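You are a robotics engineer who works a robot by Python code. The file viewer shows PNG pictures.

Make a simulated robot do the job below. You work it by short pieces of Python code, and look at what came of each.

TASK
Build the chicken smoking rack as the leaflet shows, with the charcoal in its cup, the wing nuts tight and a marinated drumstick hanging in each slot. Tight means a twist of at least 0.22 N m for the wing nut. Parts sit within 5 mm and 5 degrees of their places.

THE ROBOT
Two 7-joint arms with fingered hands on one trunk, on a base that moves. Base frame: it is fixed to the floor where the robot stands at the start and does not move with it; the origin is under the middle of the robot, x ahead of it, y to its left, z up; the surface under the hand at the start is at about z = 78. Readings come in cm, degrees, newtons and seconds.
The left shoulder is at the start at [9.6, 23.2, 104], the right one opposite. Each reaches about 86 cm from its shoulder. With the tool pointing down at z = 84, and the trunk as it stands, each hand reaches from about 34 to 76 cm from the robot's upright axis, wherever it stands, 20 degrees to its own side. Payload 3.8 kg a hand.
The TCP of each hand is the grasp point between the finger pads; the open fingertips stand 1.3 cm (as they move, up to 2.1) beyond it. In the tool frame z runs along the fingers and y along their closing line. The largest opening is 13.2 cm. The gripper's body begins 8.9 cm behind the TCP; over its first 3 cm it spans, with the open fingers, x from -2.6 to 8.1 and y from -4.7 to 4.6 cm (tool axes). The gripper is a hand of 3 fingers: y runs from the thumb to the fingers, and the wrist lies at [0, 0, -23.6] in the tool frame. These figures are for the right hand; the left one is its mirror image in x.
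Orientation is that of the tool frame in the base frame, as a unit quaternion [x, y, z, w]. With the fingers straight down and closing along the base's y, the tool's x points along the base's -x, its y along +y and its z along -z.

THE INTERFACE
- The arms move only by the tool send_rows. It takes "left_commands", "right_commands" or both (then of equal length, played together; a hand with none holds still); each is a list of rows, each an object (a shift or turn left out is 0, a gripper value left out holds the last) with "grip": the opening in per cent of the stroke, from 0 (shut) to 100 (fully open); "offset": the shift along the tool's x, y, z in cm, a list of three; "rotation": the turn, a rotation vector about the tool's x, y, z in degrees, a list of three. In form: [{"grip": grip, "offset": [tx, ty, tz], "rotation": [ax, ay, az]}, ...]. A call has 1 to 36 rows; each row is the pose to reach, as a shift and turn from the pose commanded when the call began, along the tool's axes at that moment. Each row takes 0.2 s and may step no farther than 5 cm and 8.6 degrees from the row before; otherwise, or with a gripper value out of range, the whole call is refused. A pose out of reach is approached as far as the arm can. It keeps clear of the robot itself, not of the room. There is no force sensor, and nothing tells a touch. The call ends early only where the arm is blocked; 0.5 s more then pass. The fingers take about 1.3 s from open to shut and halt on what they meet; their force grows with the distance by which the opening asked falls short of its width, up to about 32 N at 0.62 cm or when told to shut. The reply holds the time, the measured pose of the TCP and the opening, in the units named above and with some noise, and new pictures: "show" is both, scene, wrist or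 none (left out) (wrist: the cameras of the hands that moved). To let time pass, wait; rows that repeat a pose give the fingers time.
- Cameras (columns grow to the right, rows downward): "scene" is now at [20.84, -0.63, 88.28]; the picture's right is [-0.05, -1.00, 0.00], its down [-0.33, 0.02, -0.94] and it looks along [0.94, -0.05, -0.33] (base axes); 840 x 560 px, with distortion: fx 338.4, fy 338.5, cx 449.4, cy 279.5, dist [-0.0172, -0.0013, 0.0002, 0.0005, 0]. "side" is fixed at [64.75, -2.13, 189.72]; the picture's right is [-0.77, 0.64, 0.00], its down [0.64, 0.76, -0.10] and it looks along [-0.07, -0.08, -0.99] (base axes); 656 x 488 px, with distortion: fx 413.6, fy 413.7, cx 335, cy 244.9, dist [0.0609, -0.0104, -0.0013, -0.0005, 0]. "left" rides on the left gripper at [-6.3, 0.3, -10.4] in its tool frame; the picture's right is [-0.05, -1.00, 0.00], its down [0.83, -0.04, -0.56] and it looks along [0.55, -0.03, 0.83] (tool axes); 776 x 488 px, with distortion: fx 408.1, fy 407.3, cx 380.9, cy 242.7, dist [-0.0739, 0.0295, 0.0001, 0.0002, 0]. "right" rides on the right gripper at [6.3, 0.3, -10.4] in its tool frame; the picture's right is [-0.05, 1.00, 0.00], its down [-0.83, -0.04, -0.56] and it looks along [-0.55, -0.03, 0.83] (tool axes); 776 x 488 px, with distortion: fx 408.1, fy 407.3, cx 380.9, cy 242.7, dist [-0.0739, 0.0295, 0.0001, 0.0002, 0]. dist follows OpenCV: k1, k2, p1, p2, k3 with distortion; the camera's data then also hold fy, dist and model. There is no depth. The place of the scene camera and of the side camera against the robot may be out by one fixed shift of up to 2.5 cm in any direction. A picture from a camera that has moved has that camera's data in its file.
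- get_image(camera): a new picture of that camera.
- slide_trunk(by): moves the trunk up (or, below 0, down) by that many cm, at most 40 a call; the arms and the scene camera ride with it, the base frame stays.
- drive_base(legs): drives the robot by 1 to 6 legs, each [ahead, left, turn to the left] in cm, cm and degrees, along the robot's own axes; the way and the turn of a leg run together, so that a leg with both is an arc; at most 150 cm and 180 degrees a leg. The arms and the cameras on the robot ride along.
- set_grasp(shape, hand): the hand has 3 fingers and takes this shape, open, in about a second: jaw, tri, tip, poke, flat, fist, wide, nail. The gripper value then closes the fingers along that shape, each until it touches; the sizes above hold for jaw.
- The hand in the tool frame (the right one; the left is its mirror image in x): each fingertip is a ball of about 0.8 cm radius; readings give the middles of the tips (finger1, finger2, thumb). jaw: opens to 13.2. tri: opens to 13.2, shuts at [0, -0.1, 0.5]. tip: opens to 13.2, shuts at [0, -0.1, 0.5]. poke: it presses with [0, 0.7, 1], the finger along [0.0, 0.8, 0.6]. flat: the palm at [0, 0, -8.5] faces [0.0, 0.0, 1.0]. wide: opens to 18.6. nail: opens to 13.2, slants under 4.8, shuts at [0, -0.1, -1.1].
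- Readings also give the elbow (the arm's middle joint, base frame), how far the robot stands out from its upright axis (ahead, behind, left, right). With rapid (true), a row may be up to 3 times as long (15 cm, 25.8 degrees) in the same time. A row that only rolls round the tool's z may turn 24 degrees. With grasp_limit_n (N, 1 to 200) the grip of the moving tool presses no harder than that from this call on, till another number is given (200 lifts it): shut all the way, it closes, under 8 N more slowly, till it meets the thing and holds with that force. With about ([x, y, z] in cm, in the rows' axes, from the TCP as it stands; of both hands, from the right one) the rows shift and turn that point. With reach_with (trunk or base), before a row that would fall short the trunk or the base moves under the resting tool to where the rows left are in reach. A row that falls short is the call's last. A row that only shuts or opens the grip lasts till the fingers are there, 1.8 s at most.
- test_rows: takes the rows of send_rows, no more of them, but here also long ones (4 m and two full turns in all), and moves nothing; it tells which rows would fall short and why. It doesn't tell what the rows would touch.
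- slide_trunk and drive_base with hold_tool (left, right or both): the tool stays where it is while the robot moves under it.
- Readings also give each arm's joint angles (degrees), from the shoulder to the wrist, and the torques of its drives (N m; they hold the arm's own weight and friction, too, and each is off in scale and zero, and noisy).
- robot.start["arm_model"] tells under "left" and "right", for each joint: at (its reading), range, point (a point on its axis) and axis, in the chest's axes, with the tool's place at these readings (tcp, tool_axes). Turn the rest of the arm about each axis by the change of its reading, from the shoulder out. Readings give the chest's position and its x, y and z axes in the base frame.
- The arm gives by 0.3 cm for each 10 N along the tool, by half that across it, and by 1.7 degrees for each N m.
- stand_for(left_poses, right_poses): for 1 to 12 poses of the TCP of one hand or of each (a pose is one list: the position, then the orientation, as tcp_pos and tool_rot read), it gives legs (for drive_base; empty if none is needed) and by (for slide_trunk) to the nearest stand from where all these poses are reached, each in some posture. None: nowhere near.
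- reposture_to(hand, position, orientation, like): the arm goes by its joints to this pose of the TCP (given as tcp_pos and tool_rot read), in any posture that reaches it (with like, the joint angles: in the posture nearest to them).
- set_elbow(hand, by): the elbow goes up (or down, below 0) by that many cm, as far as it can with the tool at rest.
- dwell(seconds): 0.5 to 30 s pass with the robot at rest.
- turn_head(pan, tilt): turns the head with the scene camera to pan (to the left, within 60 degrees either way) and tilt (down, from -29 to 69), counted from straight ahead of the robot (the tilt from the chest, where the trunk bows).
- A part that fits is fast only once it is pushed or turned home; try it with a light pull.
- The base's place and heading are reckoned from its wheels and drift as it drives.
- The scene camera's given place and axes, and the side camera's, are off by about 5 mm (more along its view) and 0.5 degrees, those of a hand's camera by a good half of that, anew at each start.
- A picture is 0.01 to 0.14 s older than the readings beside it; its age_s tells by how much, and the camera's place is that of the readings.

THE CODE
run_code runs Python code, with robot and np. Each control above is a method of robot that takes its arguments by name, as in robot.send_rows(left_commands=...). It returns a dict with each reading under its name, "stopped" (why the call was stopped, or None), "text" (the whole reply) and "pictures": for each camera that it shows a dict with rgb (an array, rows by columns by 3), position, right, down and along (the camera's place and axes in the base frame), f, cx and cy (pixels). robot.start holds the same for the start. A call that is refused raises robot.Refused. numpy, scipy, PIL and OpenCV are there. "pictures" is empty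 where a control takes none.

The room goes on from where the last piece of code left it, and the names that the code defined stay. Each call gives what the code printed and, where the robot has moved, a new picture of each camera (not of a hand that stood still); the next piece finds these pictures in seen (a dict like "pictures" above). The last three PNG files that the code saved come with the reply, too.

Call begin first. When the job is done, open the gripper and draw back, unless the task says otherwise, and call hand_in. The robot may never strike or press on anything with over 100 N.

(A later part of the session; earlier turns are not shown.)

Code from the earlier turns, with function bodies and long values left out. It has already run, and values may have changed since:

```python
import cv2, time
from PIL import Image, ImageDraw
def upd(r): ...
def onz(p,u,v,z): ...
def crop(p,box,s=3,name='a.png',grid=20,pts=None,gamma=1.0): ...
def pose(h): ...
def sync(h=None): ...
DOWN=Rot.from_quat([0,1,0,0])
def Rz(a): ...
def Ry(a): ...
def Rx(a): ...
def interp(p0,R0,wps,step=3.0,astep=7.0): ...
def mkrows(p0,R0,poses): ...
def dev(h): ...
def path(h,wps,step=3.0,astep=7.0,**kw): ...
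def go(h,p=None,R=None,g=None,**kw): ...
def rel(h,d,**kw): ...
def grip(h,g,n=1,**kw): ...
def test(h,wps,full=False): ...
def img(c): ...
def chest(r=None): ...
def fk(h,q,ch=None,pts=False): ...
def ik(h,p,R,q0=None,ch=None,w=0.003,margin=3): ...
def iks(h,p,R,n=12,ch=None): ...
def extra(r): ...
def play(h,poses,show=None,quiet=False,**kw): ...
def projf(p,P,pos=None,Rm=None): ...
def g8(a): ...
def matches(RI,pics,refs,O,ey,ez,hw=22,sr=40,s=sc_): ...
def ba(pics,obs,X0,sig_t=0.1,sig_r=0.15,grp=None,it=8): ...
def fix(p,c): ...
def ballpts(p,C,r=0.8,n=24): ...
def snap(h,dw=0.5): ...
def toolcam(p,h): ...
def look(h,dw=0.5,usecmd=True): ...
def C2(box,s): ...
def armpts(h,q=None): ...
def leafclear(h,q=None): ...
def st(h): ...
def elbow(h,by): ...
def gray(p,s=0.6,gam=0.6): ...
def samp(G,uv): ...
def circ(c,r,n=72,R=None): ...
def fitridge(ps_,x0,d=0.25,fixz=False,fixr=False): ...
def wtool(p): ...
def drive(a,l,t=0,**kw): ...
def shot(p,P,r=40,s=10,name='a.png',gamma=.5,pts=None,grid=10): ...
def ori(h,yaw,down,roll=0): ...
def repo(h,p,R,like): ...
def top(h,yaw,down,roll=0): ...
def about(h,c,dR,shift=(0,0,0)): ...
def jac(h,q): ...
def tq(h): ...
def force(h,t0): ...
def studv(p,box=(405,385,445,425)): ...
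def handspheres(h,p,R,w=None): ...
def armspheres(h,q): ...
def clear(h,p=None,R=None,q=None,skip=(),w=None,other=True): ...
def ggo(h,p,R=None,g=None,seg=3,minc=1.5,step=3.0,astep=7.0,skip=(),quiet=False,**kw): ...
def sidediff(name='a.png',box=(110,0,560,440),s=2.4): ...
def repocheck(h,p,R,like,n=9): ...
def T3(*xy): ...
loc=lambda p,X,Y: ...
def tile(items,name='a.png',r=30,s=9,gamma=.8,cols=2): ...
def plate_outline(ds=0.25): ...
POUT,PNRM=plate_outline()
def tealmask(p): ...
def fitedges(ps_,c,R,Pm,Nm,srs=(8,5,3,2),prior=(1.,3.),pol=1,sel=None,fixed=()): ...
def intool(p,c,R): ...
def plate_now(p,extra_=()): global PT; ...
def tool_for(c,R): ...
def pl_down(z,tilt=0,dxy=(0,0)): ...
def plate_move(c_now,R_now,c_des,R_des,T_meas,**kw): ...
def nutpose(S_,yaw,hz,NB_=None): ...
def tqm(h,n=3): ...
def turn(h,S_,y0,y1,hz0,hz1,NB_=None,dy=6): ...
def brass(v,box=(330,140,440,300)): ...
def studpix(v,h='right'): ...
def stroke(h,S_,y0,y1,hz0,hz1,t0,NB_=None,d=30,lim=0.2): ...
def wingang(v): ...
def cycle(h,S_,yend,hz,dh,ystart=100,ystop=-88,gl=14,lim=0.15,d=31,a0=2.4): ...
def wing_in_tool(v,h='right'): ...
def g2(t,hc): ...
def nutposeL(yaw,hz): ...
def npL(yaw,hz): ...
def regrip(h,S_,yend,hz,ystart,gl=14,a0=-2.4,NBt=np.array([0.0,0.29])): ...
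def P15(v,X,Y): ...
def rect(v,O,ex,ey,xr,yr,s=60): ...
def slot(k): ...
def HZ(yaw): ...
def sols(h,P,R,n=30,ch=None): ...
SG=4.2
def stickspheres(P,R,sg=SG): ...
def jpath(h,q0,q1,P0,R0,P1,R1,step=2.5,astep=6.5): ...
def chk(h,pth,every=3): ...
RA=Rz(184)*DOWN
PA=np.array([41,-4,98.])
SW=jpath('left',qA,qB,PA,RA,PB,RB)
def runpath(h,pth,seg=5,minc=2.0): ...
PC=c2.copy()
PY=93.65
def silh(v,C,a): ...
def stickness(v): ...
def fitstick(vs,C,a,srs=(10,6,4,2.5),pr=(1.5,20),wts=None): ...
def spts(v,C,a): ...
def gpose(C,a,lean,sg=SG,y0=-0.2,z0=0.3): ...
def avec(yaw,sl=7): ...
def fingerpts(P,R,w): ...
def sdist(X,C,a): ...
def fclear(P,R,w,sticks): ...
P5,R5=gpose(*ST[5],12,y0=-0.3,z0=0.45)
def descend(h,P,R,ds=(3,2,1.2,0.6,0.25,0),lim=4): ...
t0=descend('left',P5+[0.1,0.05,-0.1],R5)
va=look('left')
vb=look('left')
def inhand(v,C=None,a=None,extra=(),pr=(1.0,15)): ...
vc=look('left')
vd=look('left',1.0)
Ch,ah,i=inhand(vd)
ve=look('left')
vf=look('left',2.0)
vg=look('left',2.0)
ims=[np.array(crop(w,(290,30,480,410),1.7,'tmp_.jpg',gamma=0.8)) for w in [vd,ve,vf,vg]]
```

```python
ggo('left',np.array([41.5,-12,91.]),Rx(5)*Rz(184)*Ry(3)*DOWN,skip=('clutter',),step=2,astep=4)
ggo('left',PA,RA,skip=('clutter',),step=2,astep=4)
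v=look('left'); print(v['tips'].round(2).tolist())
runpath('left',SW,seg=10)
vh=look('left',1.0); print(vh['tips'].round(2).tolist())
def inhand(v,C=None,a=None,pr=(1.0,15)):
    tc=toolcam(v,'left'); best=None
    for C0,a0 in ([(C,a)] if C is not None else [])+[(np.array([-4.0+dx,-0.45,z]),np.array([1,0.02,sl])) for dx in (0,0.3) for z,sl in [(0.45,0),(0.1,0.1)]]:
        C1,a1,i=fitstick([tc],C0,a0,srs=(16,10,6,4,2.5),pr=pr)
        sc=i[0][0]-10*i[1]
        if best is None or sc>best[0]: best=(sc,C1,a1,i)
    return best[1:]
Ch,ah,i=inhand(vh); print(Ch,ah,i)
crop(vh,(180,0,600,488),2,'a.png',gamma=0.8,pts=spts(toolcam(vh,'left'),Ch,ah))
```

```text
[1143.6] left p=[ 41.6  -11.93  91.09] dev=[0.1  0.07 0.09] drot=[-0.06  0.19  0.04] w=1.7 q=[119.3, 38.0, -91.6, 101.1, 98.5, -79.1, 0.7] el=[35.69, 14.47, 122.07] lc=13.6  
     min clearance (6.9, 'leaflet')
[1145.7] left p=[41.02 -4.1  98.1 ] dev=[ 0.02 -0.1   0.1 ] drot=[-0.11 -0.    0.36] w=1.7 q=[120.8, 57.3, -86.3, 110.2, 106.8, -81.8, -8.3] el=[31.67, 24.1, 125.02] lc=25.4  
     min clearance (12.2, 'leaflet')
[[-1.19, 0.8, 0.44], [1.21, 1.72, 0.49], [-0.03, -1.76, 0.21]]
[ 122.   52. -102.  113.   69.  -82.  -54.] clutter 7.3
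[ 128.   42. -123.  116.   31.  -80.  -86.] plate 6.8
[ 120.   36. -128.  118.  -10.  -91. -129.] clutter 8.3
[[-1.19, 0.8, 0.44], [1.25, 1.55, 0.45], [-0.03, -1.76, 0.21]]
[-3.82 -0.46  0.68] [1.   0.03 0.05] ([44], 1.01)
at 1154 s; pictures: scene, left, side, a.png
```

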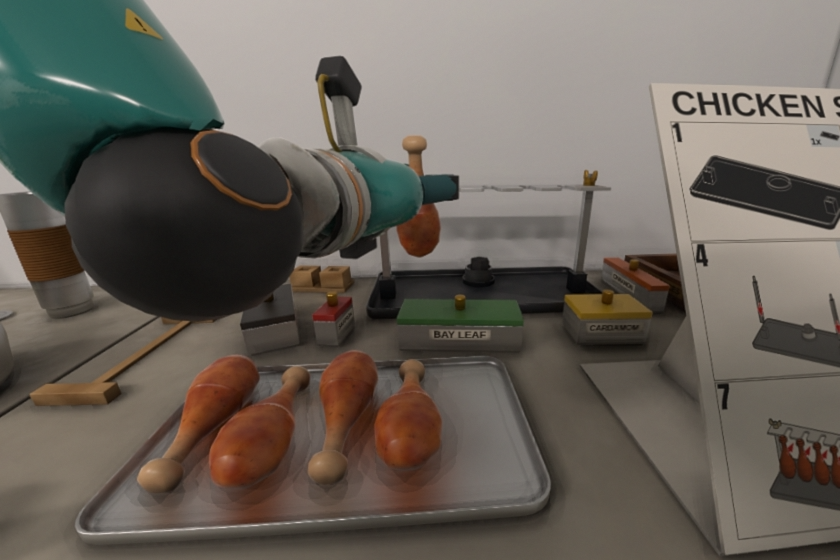

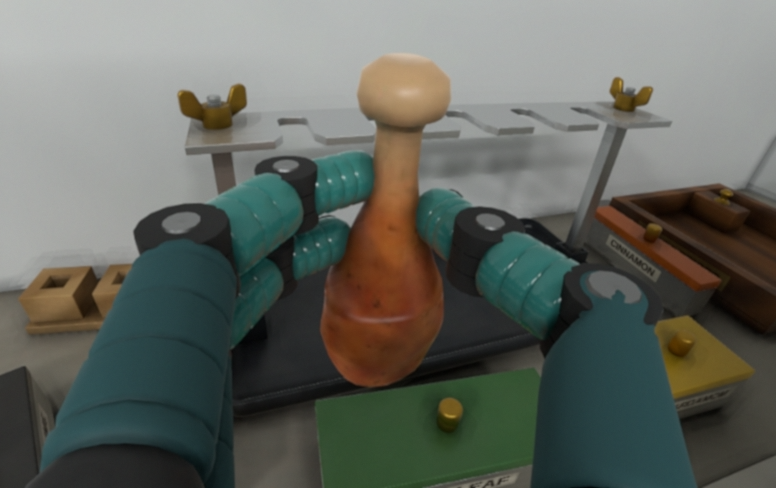

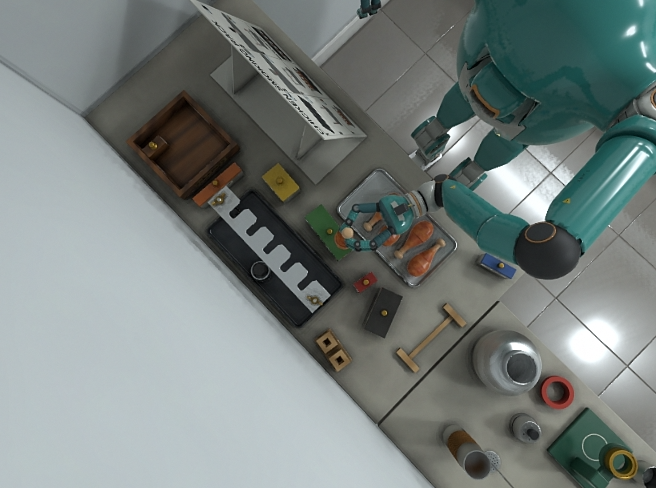

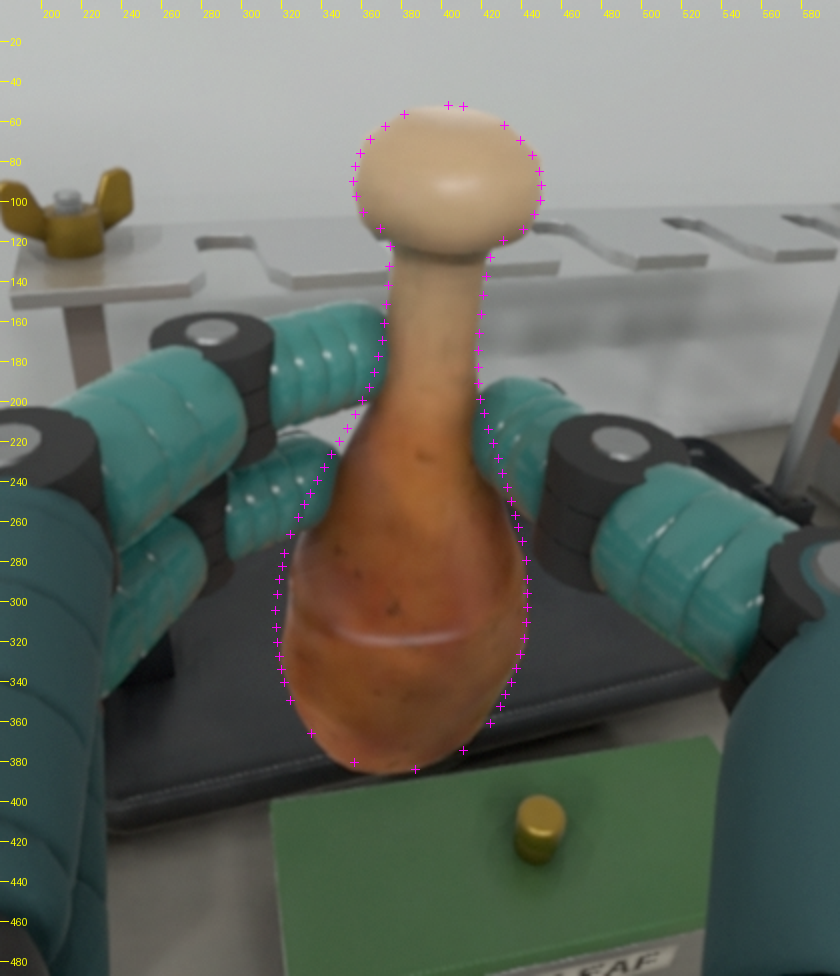

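```python
_tealmask=tealmask
def tealmask(p):
    m=_tealmask(p); s=(stickness(p)>0.09).astype(np.uint8)
    return m|cv2.dilate(cv2.morphologyEx(s,cv2.MORPH_OPEN,np.ones((3,3),np.uint8)),np.ones((7,7),np.uint8))
def sdir(): return np.array([np.cos(np.radians(PY-90)),np.sin(np.radians(PY-90)),0])
def inspose(k,yaw,back,ztcp,Ch,ah,roll=3,pitch=0,lat=0):
    R=Rz(yaw)*Ry(pitch)*Rx(-roll)*HZ(0)
    neck=Ch+1.1*ah
    P=slot(k)-back*sdir()+lat*np.cross([0,0,1],sdir())-R.apply(neck); P[2]=ztcp
    return P,R
P,R=inspose(-2,-24,0,92.65,Ch,ah); print(P,R.apply([0,1,0]),R.apply(ah),P+R.apply(Ch))
q=None
for b in [9,6.5,3,0]:
    P,R=inspose(-2,-24,b,92.65,Ch,ah); q,e=ik('left',P,R,q); print(b,P,q.round(),round(e,2),clear('left',P,R,q))
ggo('left',np.array([62,-22,95.]),Rz(-22)*HZ(0),skip=('clutter',))
ggo('left',*inspose(-2,-24,6.5,92.65,Ch,ah),skip=('clutter','plate'),step=2)
vi=look('left',1.0)
c,R,info=fitedges([vi],PC,Rz(PY),POUT,PNRM,srs=(5,3,2),pol=1,prior=(0.3,0.3)); print(c,R.as_euler('zyx',degrees=True),info)
crop(vi,(100,0,700,260),2.2,'a.png',gamma=0.9,pts=projf(vi,PC+Rz(PY).apply(POUT))[::2])
ps=look('scene'); crop(ps,(480,130,660,290),5,'b.png')
```

```text
[ 71.72 -30.48  92.65] [ 0.41  0.91 -0.05] [ 0.04 -0.05 -1.  ] [ 72.24 -30.98  96.49]
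9 [ 62.74 -31.05  92.65] [ 112.    8. -120.   71.   -6.  -66. -128.] 0.0 {'leaflet': 2.4, 'wall': 18.3, 'jug': 31.8, 'tumbler': 46.5, 'clutter': 4.2, 'postR': 8.9, 'postL': 22.9, 'plate': 4.3, 'other': 27.1}
6.5 [ 65.24 -30.89  92.65] [ 111.    7. -120.   65.   -7.  -61. -127.] 0.0 {'leaflet': 3.8, 'wall': 15.8, 'jug': 31.6, 'tumbler': 46.5, 'clutter': 3.8, 'postR': 6.8, 'postL': 21.9, 'plate': 2.0, 'other': 28.8}
3 [ 68.73 -30.67  92.65] [ 109.    5. -121.   54.   -9.  -53. -125.] 0.0 {'leaflet': 5.4, 'wall': 12.3, 'jug': 31.5, 'tumbler': 47.0, 'clutter': 3.8, 'postR': 3.6, 'postL': 20.4, 'plate': 0.5, 'other': 31.1}
0 [ 71.72 -30.48  92.65] [ 106.    2. -122.   41.  -11.  -45. -123.] 0.0 {'leaflet': 7.1, 'wall': 9.3, 'jug': 31.8, 'tumbler': 48.0, 'clutter': 3.8, 'postR': 1.7, 'postL': 19.0, 'plate': 0.5, 'other': 32.6}
[1156.3] left p=[ 61.91 -21.98  95.02] dev=[-0.09  0.02  0.02] drot=[-0.02 -0.08  0.16] w=1.74 q=[116.1, 21.8, -122.7, 91.6, -9.2, -74.3, -129.1] el=[36.31, 6.82, 116.58] lc=15.0  
     min clearance (4.3, 'plate')
[1158.2] left p=[ 65.15 -30.93  92.69] dev=[-0.09 -0.04  0.04] drot=[-0.01  0.28  0.07] w=1.74 q=[110.3, 7.4, -118.8, 64.8, -8.0, -60.8, -128.5] el=[34.38, 0.06, 111.64] lc=10.1  
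     min clearance (3.8, 'leaflet')
[ 71.32 -19.72  95.59] [93.41  0.23 -0.08] (69, 0.36)
at 1160 s; pictures: scene, left, side, a.png, b.png
```

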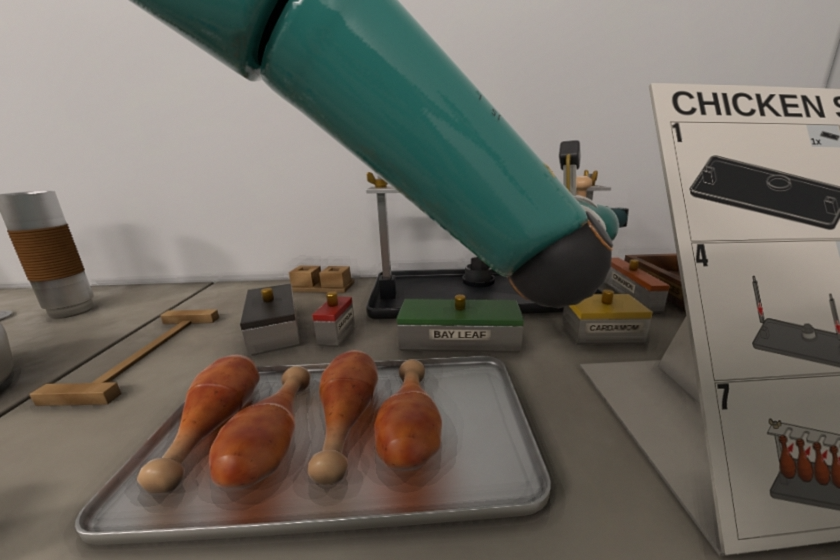

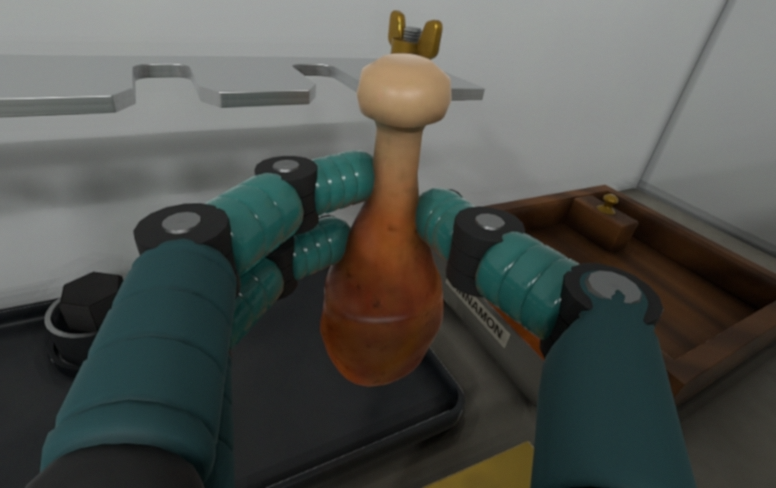

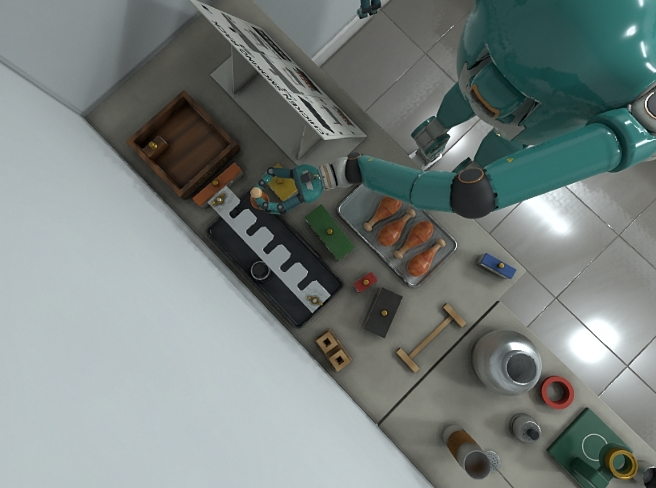

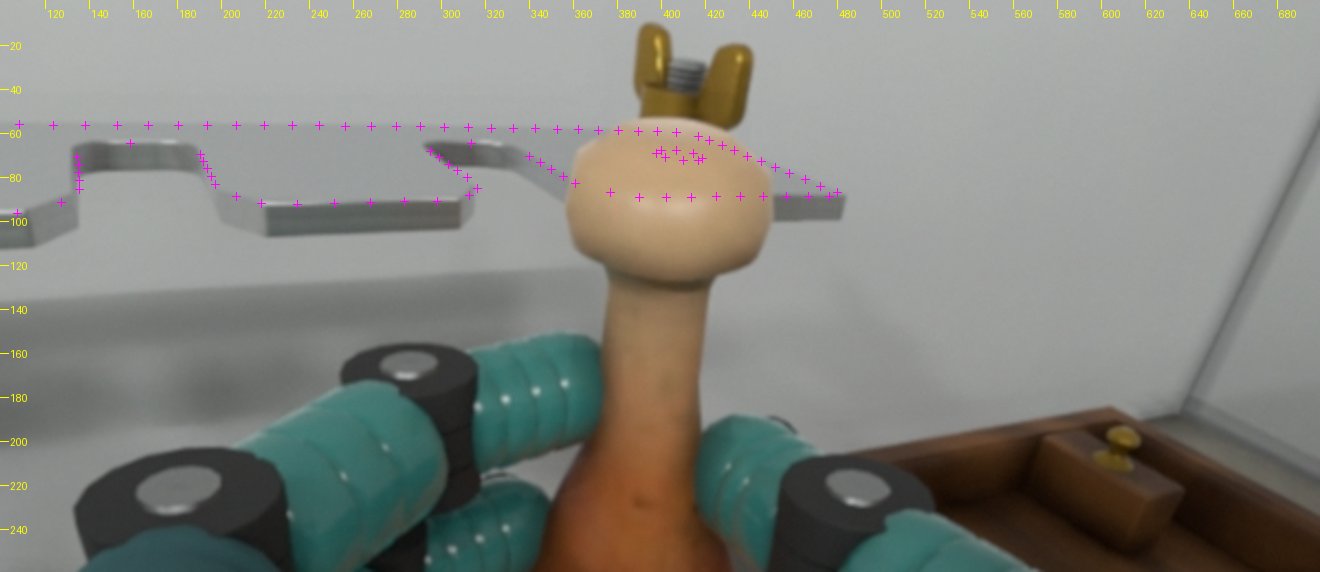

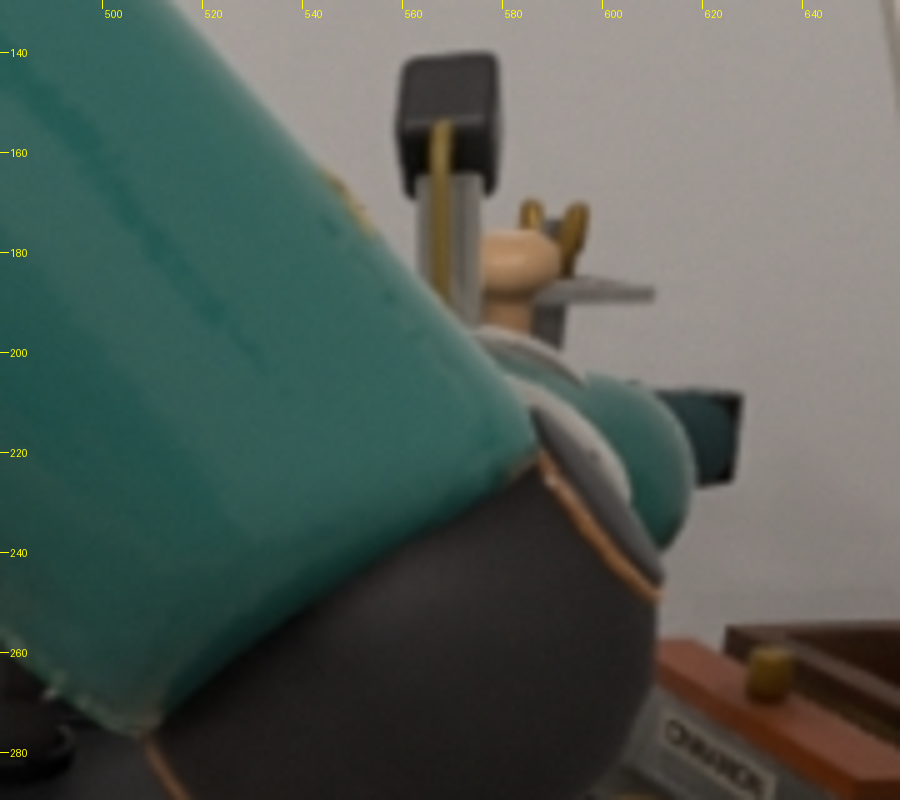

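```python
PC=np.array([71.45,-19.76,95.56]); PY=93.5
def advance(k,yaw,bs,z,Ch,ah,t0=None,lim=4,bias=np.zeros(3),**kw):
    for b in bs:
        P,R=inspose(k,yaw,b,z,Ch,ah,**kw); go('left',P+bias,R,quiet=True,step=0.6); t=tqm('left',1)
        if t0 is None: t0=t
        F=force('left',t0); print(b,dev('left')[0],F.round(1))
        if np.linalg.norm(F)>lim: print('force!'); break
    return t0
t0=advance(-2,-24,[5.5,4.5,3.7,3.0],92.7,Ch,ah)
vi=look('left',0.7)
Ch2,ah2,i=inhand(vi,Ch,ah); print(Ch2,ah2,i)
c,R,info=fitedges([vi],PC,Rz(PY),POUT,PNRM,srs=(5,3,2),pol=1,prior=(0.3,0.3)); print(c,R.as_euler('zyx',degrees=True),info)
crop(vi,(200,0,600,260),3,'a.png',gamma=0.9,pts=projf(vi,PC+Rz(PY).apply(POUT))[::1])
```

```text
5.5 [-0.03  0.13 -0.16] [0. 0. 0.]
4.5 [-0.05  0.1  -0.04] [-1.1  1.2  0.4]
3.7 [-0.03  0.09 -0.07] [-0.4  0.7  0.2]
3.0 [-0.02 -0.03  0.01] [-0.2 -0.2 -0.1]
[-3.21 -0.52  1.74] [ 1.    0.03 -0.03] ([45], 0.7)
[ 71.48 -19.7   95.58] [93.19  0.02 -0.14] (63, 0.17)
at 1165 s; pictures: scene, left, side, a.png
```

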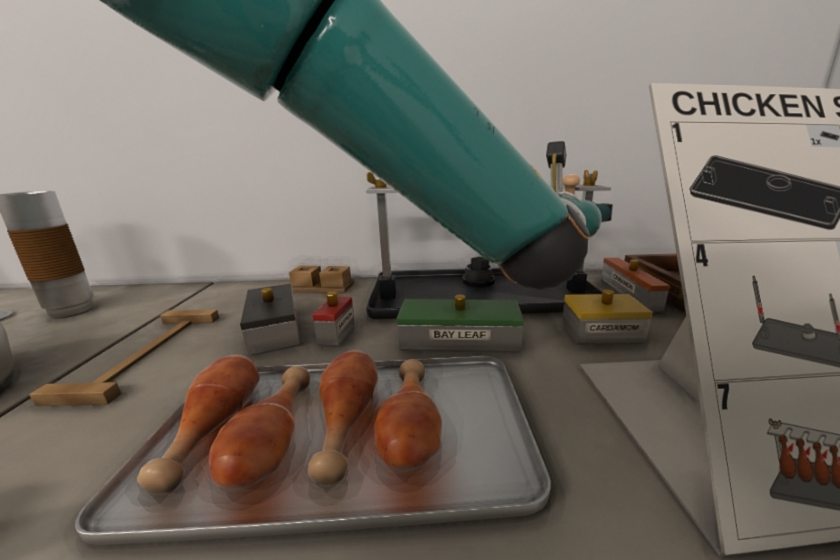

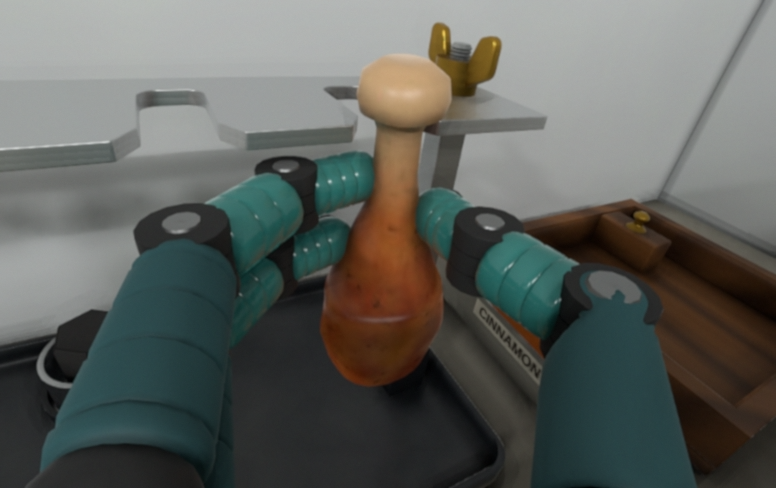

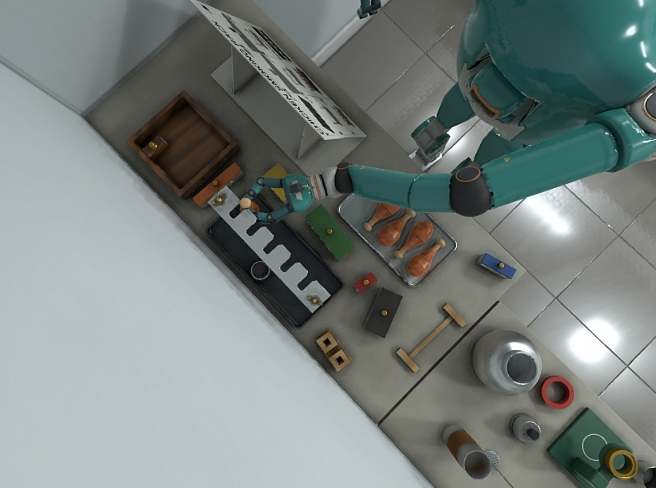

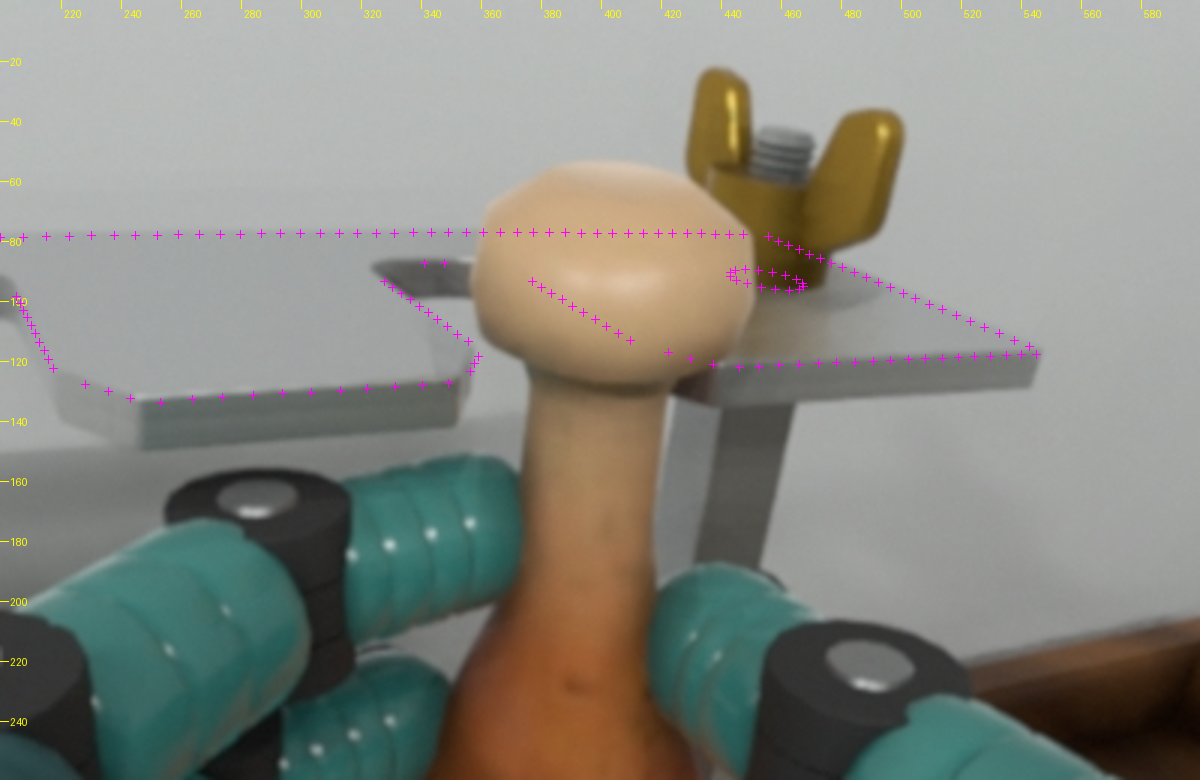

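```python
advance(-2,-24,[2.5,2.0,1.5,1.0,0.6,0.3],92.7,Ch,ah,t0=t0)
vi=look('left',0.7)
c,R,info=fitedges([vi],PC,Rz(PY),POUT,PNRM,srs=(5,3,2),pol=1,prior=(0.3,0.3)); print(c,R.as_euler('zyx',degrees=True),info)
crop(vi,(200,0,600,260),3,'a.png',gamma=0.9,pts=projf(vi,PC+Rz(PY).apply(POUT))[::1])
ps=look('scene'); crop(ps,(520,140,640,240),7,'b.png')
sd=look('side'); crop(sd,(200,170,290,250),10,'c.png')
```

```text
2.5 [-0.01  0.16  0.01] [ 0.6 -0.2 -0.1]
2.0 [-0.07 -0.05 -0.06] [ 1.3 -0.5  0.1]
1.5 [-0.03 -0.05 -0.08] [ 2.5 -0.9 -0.5]
1.0 [-0.05 -0.03  0.08] [ 3.  -2.1 -1.1]
0.6 [-0.04 -0.06 -0.06] [ 1.6 -1.  -0.2]
0.3 [-0.09  0.17  0.04] [ 2.9 -1.3 -0.3]
[ 71.39 -19.65  95.59] [93.6   0.29  0.07] (59, 0.29)
at 1173 s; pictures: scene, left, side, a.png, b.png, c.png
```

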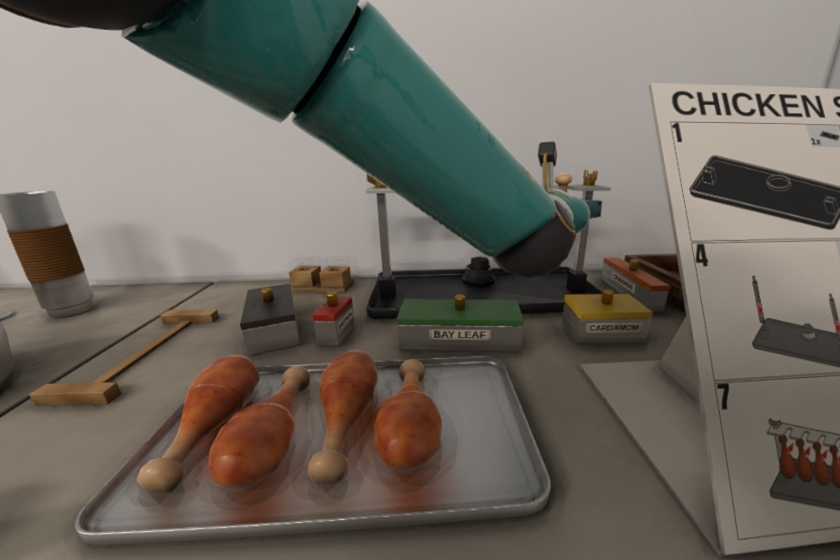

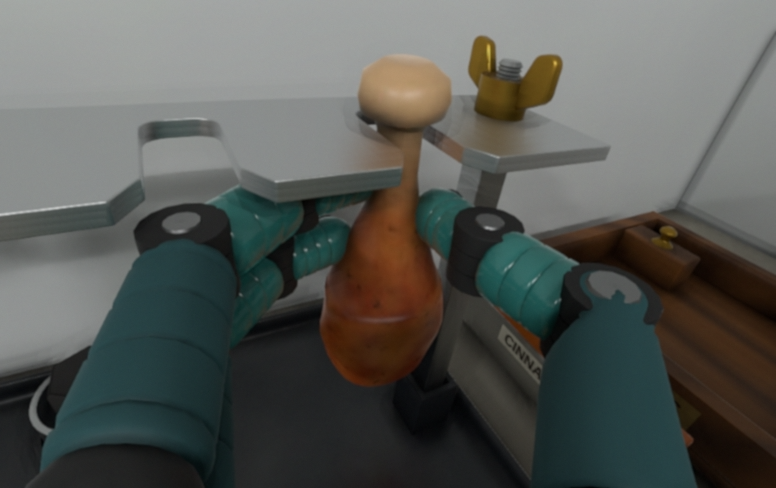

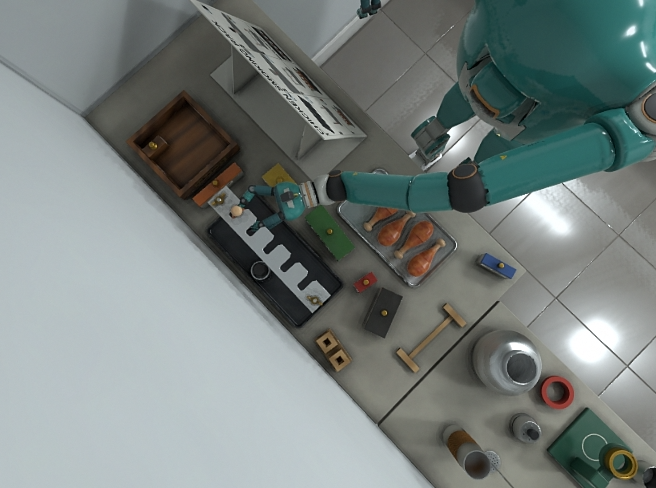

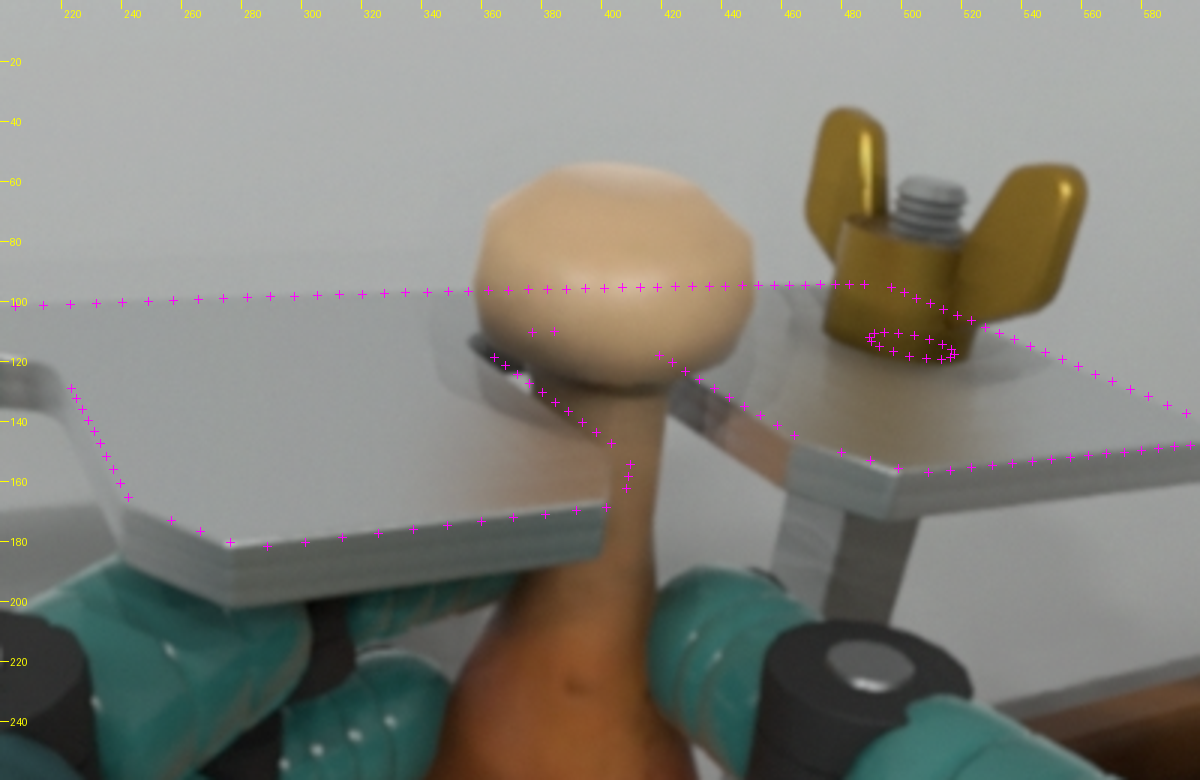

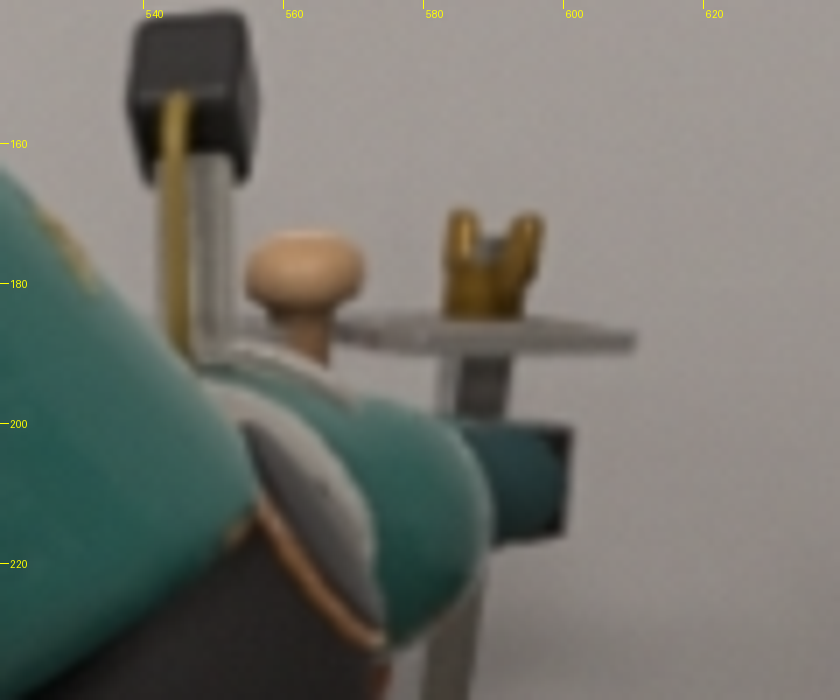

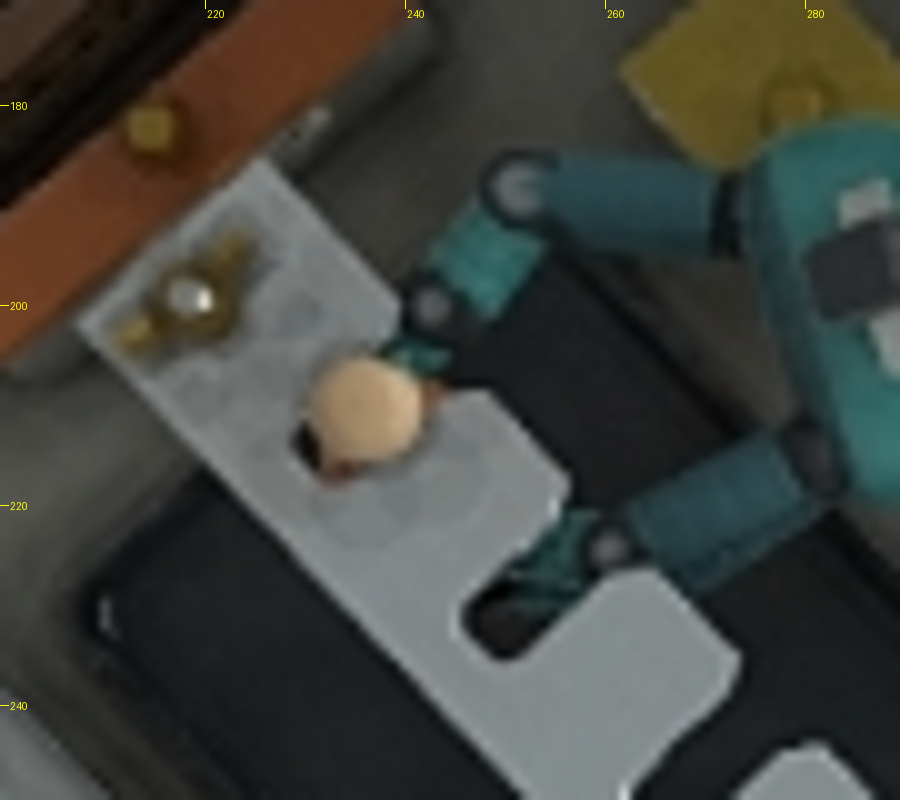

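```python
def sideavg(n=4):
    L=[look('side',0.5) for i in range(n)]; v=dict(L[0]); v['rgb']=np.mean([l['rgb'] for l in L],0).round().astype(np.uint8); return v
sd=sideavg()
at=tile([(sd,onz(sd,218,199,97)),(sd,onz(sd,315,299,97))],'a.png',r=16,s=14,gamma=1)
def knobpx(v,uv,r=9):
    x0,y0=int(round(uv[0]))-r,int(round(uv[1]))-r; a=v['rgb'][y0:y0+2*r+1,x0:x0+2*r+1].astype(np.float32); a=cv2.resize(a,None,fx=6,fy=6,interpolation=cv2.INTER_CUBIC)
    m=((a[...,0]-a[...,2])/(a.sum(2)+30)>0.055)&(a[...,1]>0.68*a[...,0])&(a[...,0]>120); m=cv2.morphologyEx(m.astype(np.uint8),cv2.MORPH_OPEN,np.ones((13,13),np.uint8))
    n,L,stt,cen=cv2.connectedComponentsWithStats(m); k=1+np.argmax(stt[1:,4]); return np.array([x0+(cen[k][0]+.5)/6-.5,y0+(cen[k][1]+.5)/6-.5]),np.sqrt(stt[k,4]/np.pi)/6
print(knobpx(sd,(236,210)))
```

```text
(array([236.5 , 210.49]), np.float64(5.230388735958374))
at 1175 s; pictures: scene, side, a.png
```

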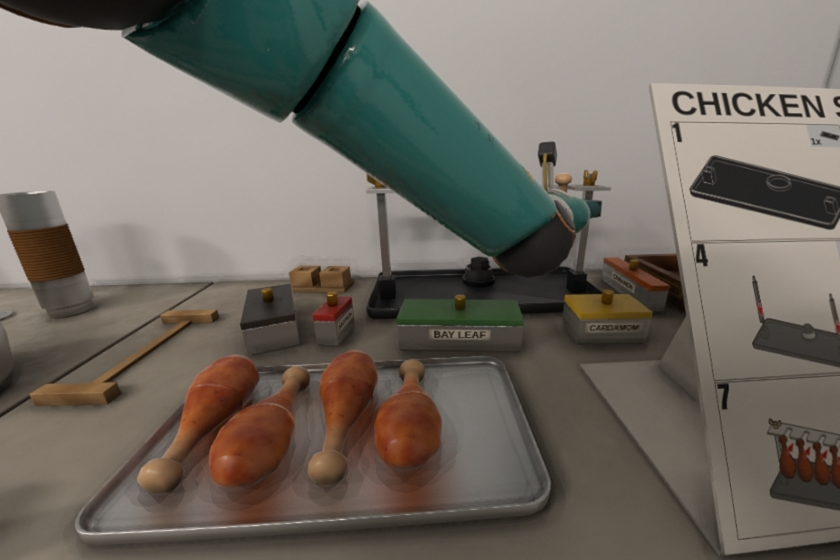

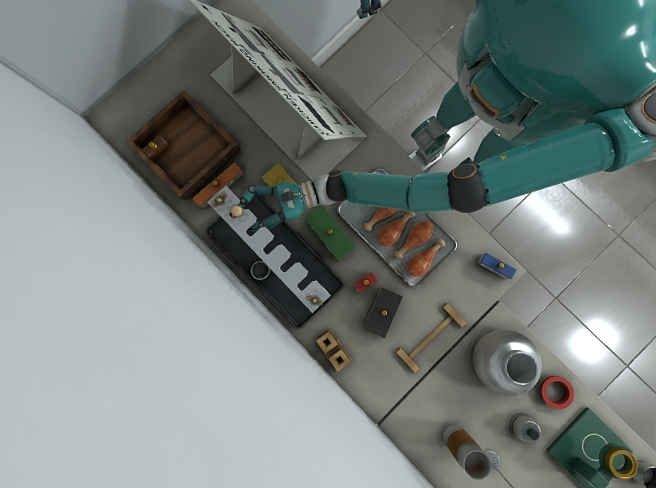

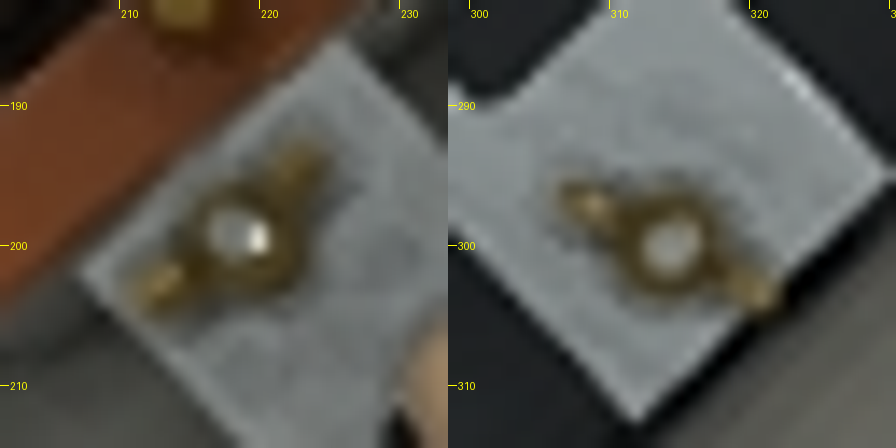

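```python
SRpx=at(238,237)[1:]; SLpx=at(669,246)[1:]; print(SRpx,SLpx)
def kplace(sd,uv,z=96.4):
    A=onz(sd,*SRpx,97.05); B=onz(sd,*SLpx,97.05); ex=(B-A)/np.linalg.norm(B-A); ey=np.cross(ex,[0,0,1]); X=onz(sd,*uv,z)-(A+B)/2
    sc=31.0/np.linalg.norm(B-A)
    return np.array([X@ex*sc,X@ey*sc]).round(2),round(float(np.linalg.norm(B-A)),2)
print(kplace(sd,knobpx(sd,(236,210))[0],96.6),-2*5.635)
T,R=vi['tool']; print(T+R.apply(Ch)-slot(-2))
```

```text
(218.5, 199.42857142857142) (314.2857142857143, 300.07142857142856)
(array([-11.04,  -1.17]), 31.43) -11.27
[-0.4   0.05  1.06]
at 1175 s; pictures: none, as the robot has not moved
```

```python
Ch=np.array([-4.1,-0.42,-0.15]); ah=np.array([0.99,0.03,0.14]); ah/=np.linalg.norm(ah)
t0=tqm('left',2)
advance(-2,-24,[0.8,0.5,0.2,0.0],92.55,Ch,ah,t0=t0)
sd=sideavg(2); print(kplace(sd,knobpx(sd,(234,213))[0],96.6))
vi=look('left',0.7)
crop(vi,(200,0,600,260),3,'a.png',gamma=0.9)
ps=look('scene'); crop(ps,(520,140,640,240),7,'b.png')
crop(sd,(200,170,290,250),10,'c.png')
```

```text
0.8 [-0.09  0.12 -0.05] [ 0.6 -1.6 -0.2]
0.5 [-0.02  0.08 -0.07] [ 0.9 -1.4 -0.4]
0.2 [-0.07  0.    0.04] [ 0.5 -1.1 -0.6]
0.0 [-0.07  0.08 -0.07] [ 0.6 -1.7  0. ]
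(array([-11.35,  -0.26]), 31.43)
at 1183 s; pictures: scene, left, side, a.png, b.png, c.png
```

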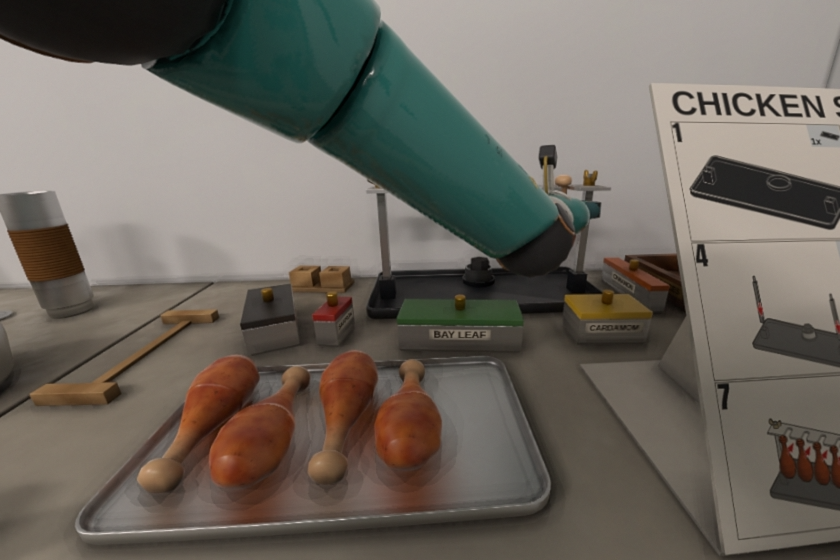

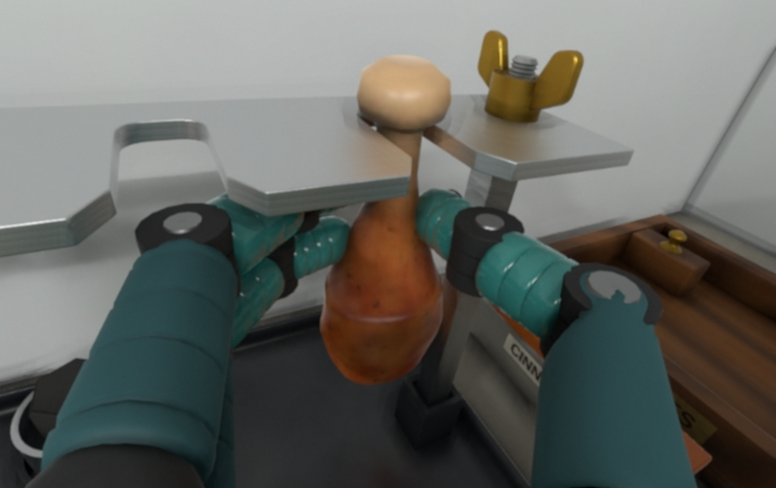

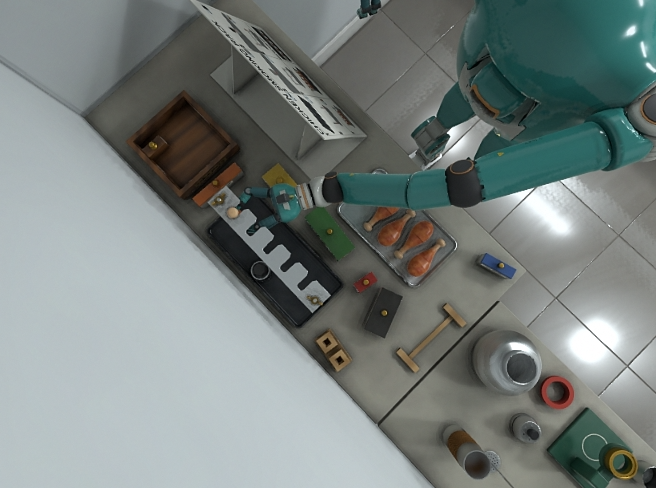

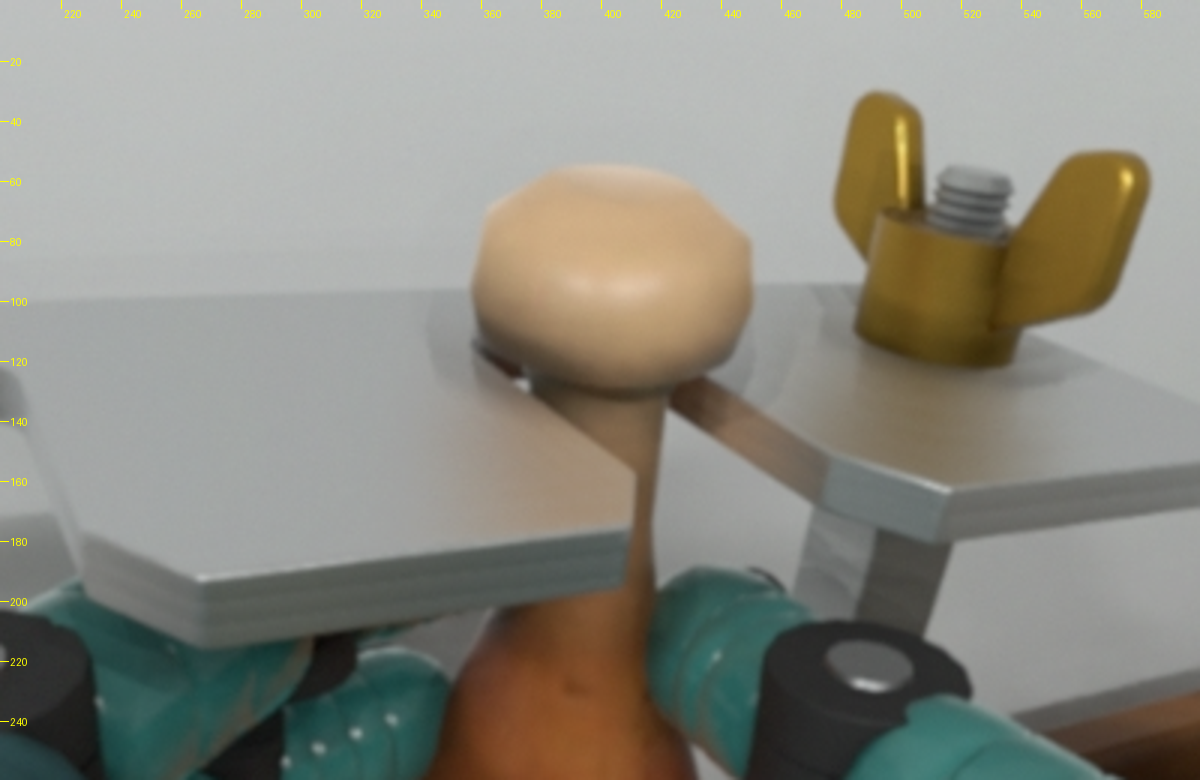

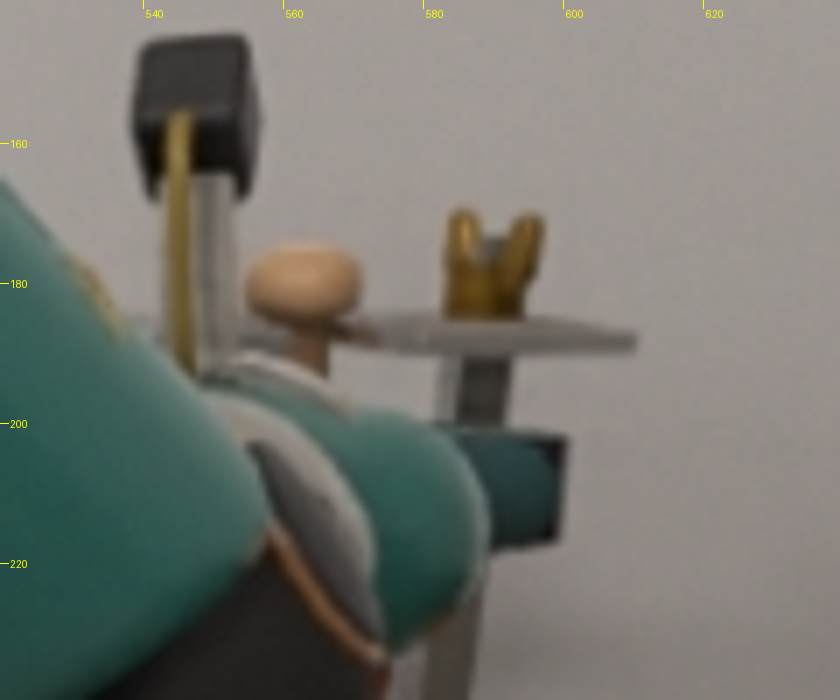

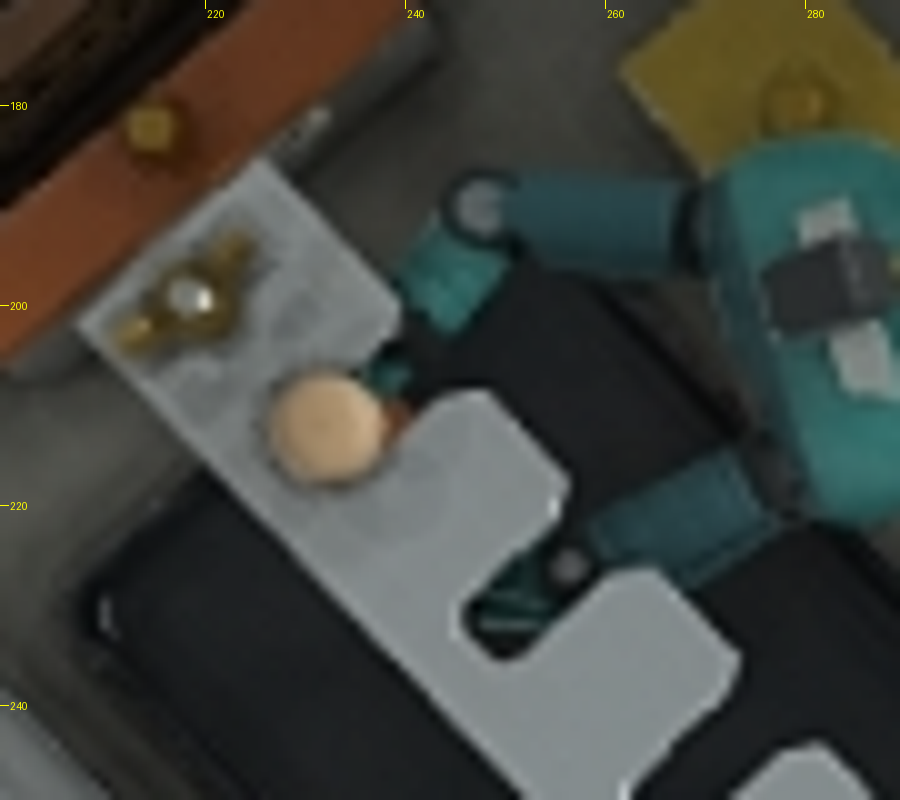

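```python
go('left',*inspose(-2,-24,-0.08,92.4,Ch,ah,roll=2,pitch=3,lat=0.05),astep=1.5); t0=tqm('left',2)
for z in [92.3,92.2,92.1,92.0]:
    go('left',*inspose(-2,-24,-0.08,z,Ch,ah,roll=2,pitch=3,lat=0.05),quiet=True); tqm('left',1); F=force('left',t0); print(z,dev('left'),F.round(1))
    if F[2]<-1.2: break
sd=sideavg(2); print(kplace(sd,knobpx(sd,(234,213))[0],96.3))
vi=look('left',0.7)
crop(vi,(200,0,600,420),2.2,'a.png',gamma=0.9)
ps=look('scene'); crop(ps,(520,140,640,240),7,'b.png')
```

```text
[1183.7] left p=[ 72.21 -30.66  92.28] dev=[ 0.03 -0.03 -0.12] drot=[-0.04  0.06 -0.15] w=1.68 q=[106.4, 2.5, -118.9, 40.7, -9.4, -40.7, -127.4] el=[33.34, -1.83, 108.57] lc=9.4  
92.3 (array([ 0.06,  0.  , -0.04]), array([ 0.04,  0.05, -0.07])) [-2.2  1.2  0.1]
92.2 (array([-0.1 ,  0.06,  0.18]), array([ 0.12,  0.03, -0.16])) [-4.   2.5 -1.3]
(array([-11.44,  -0.07]), 31.43)
at 1189 s; pictures: scene, left, side, a.png, b.png
```

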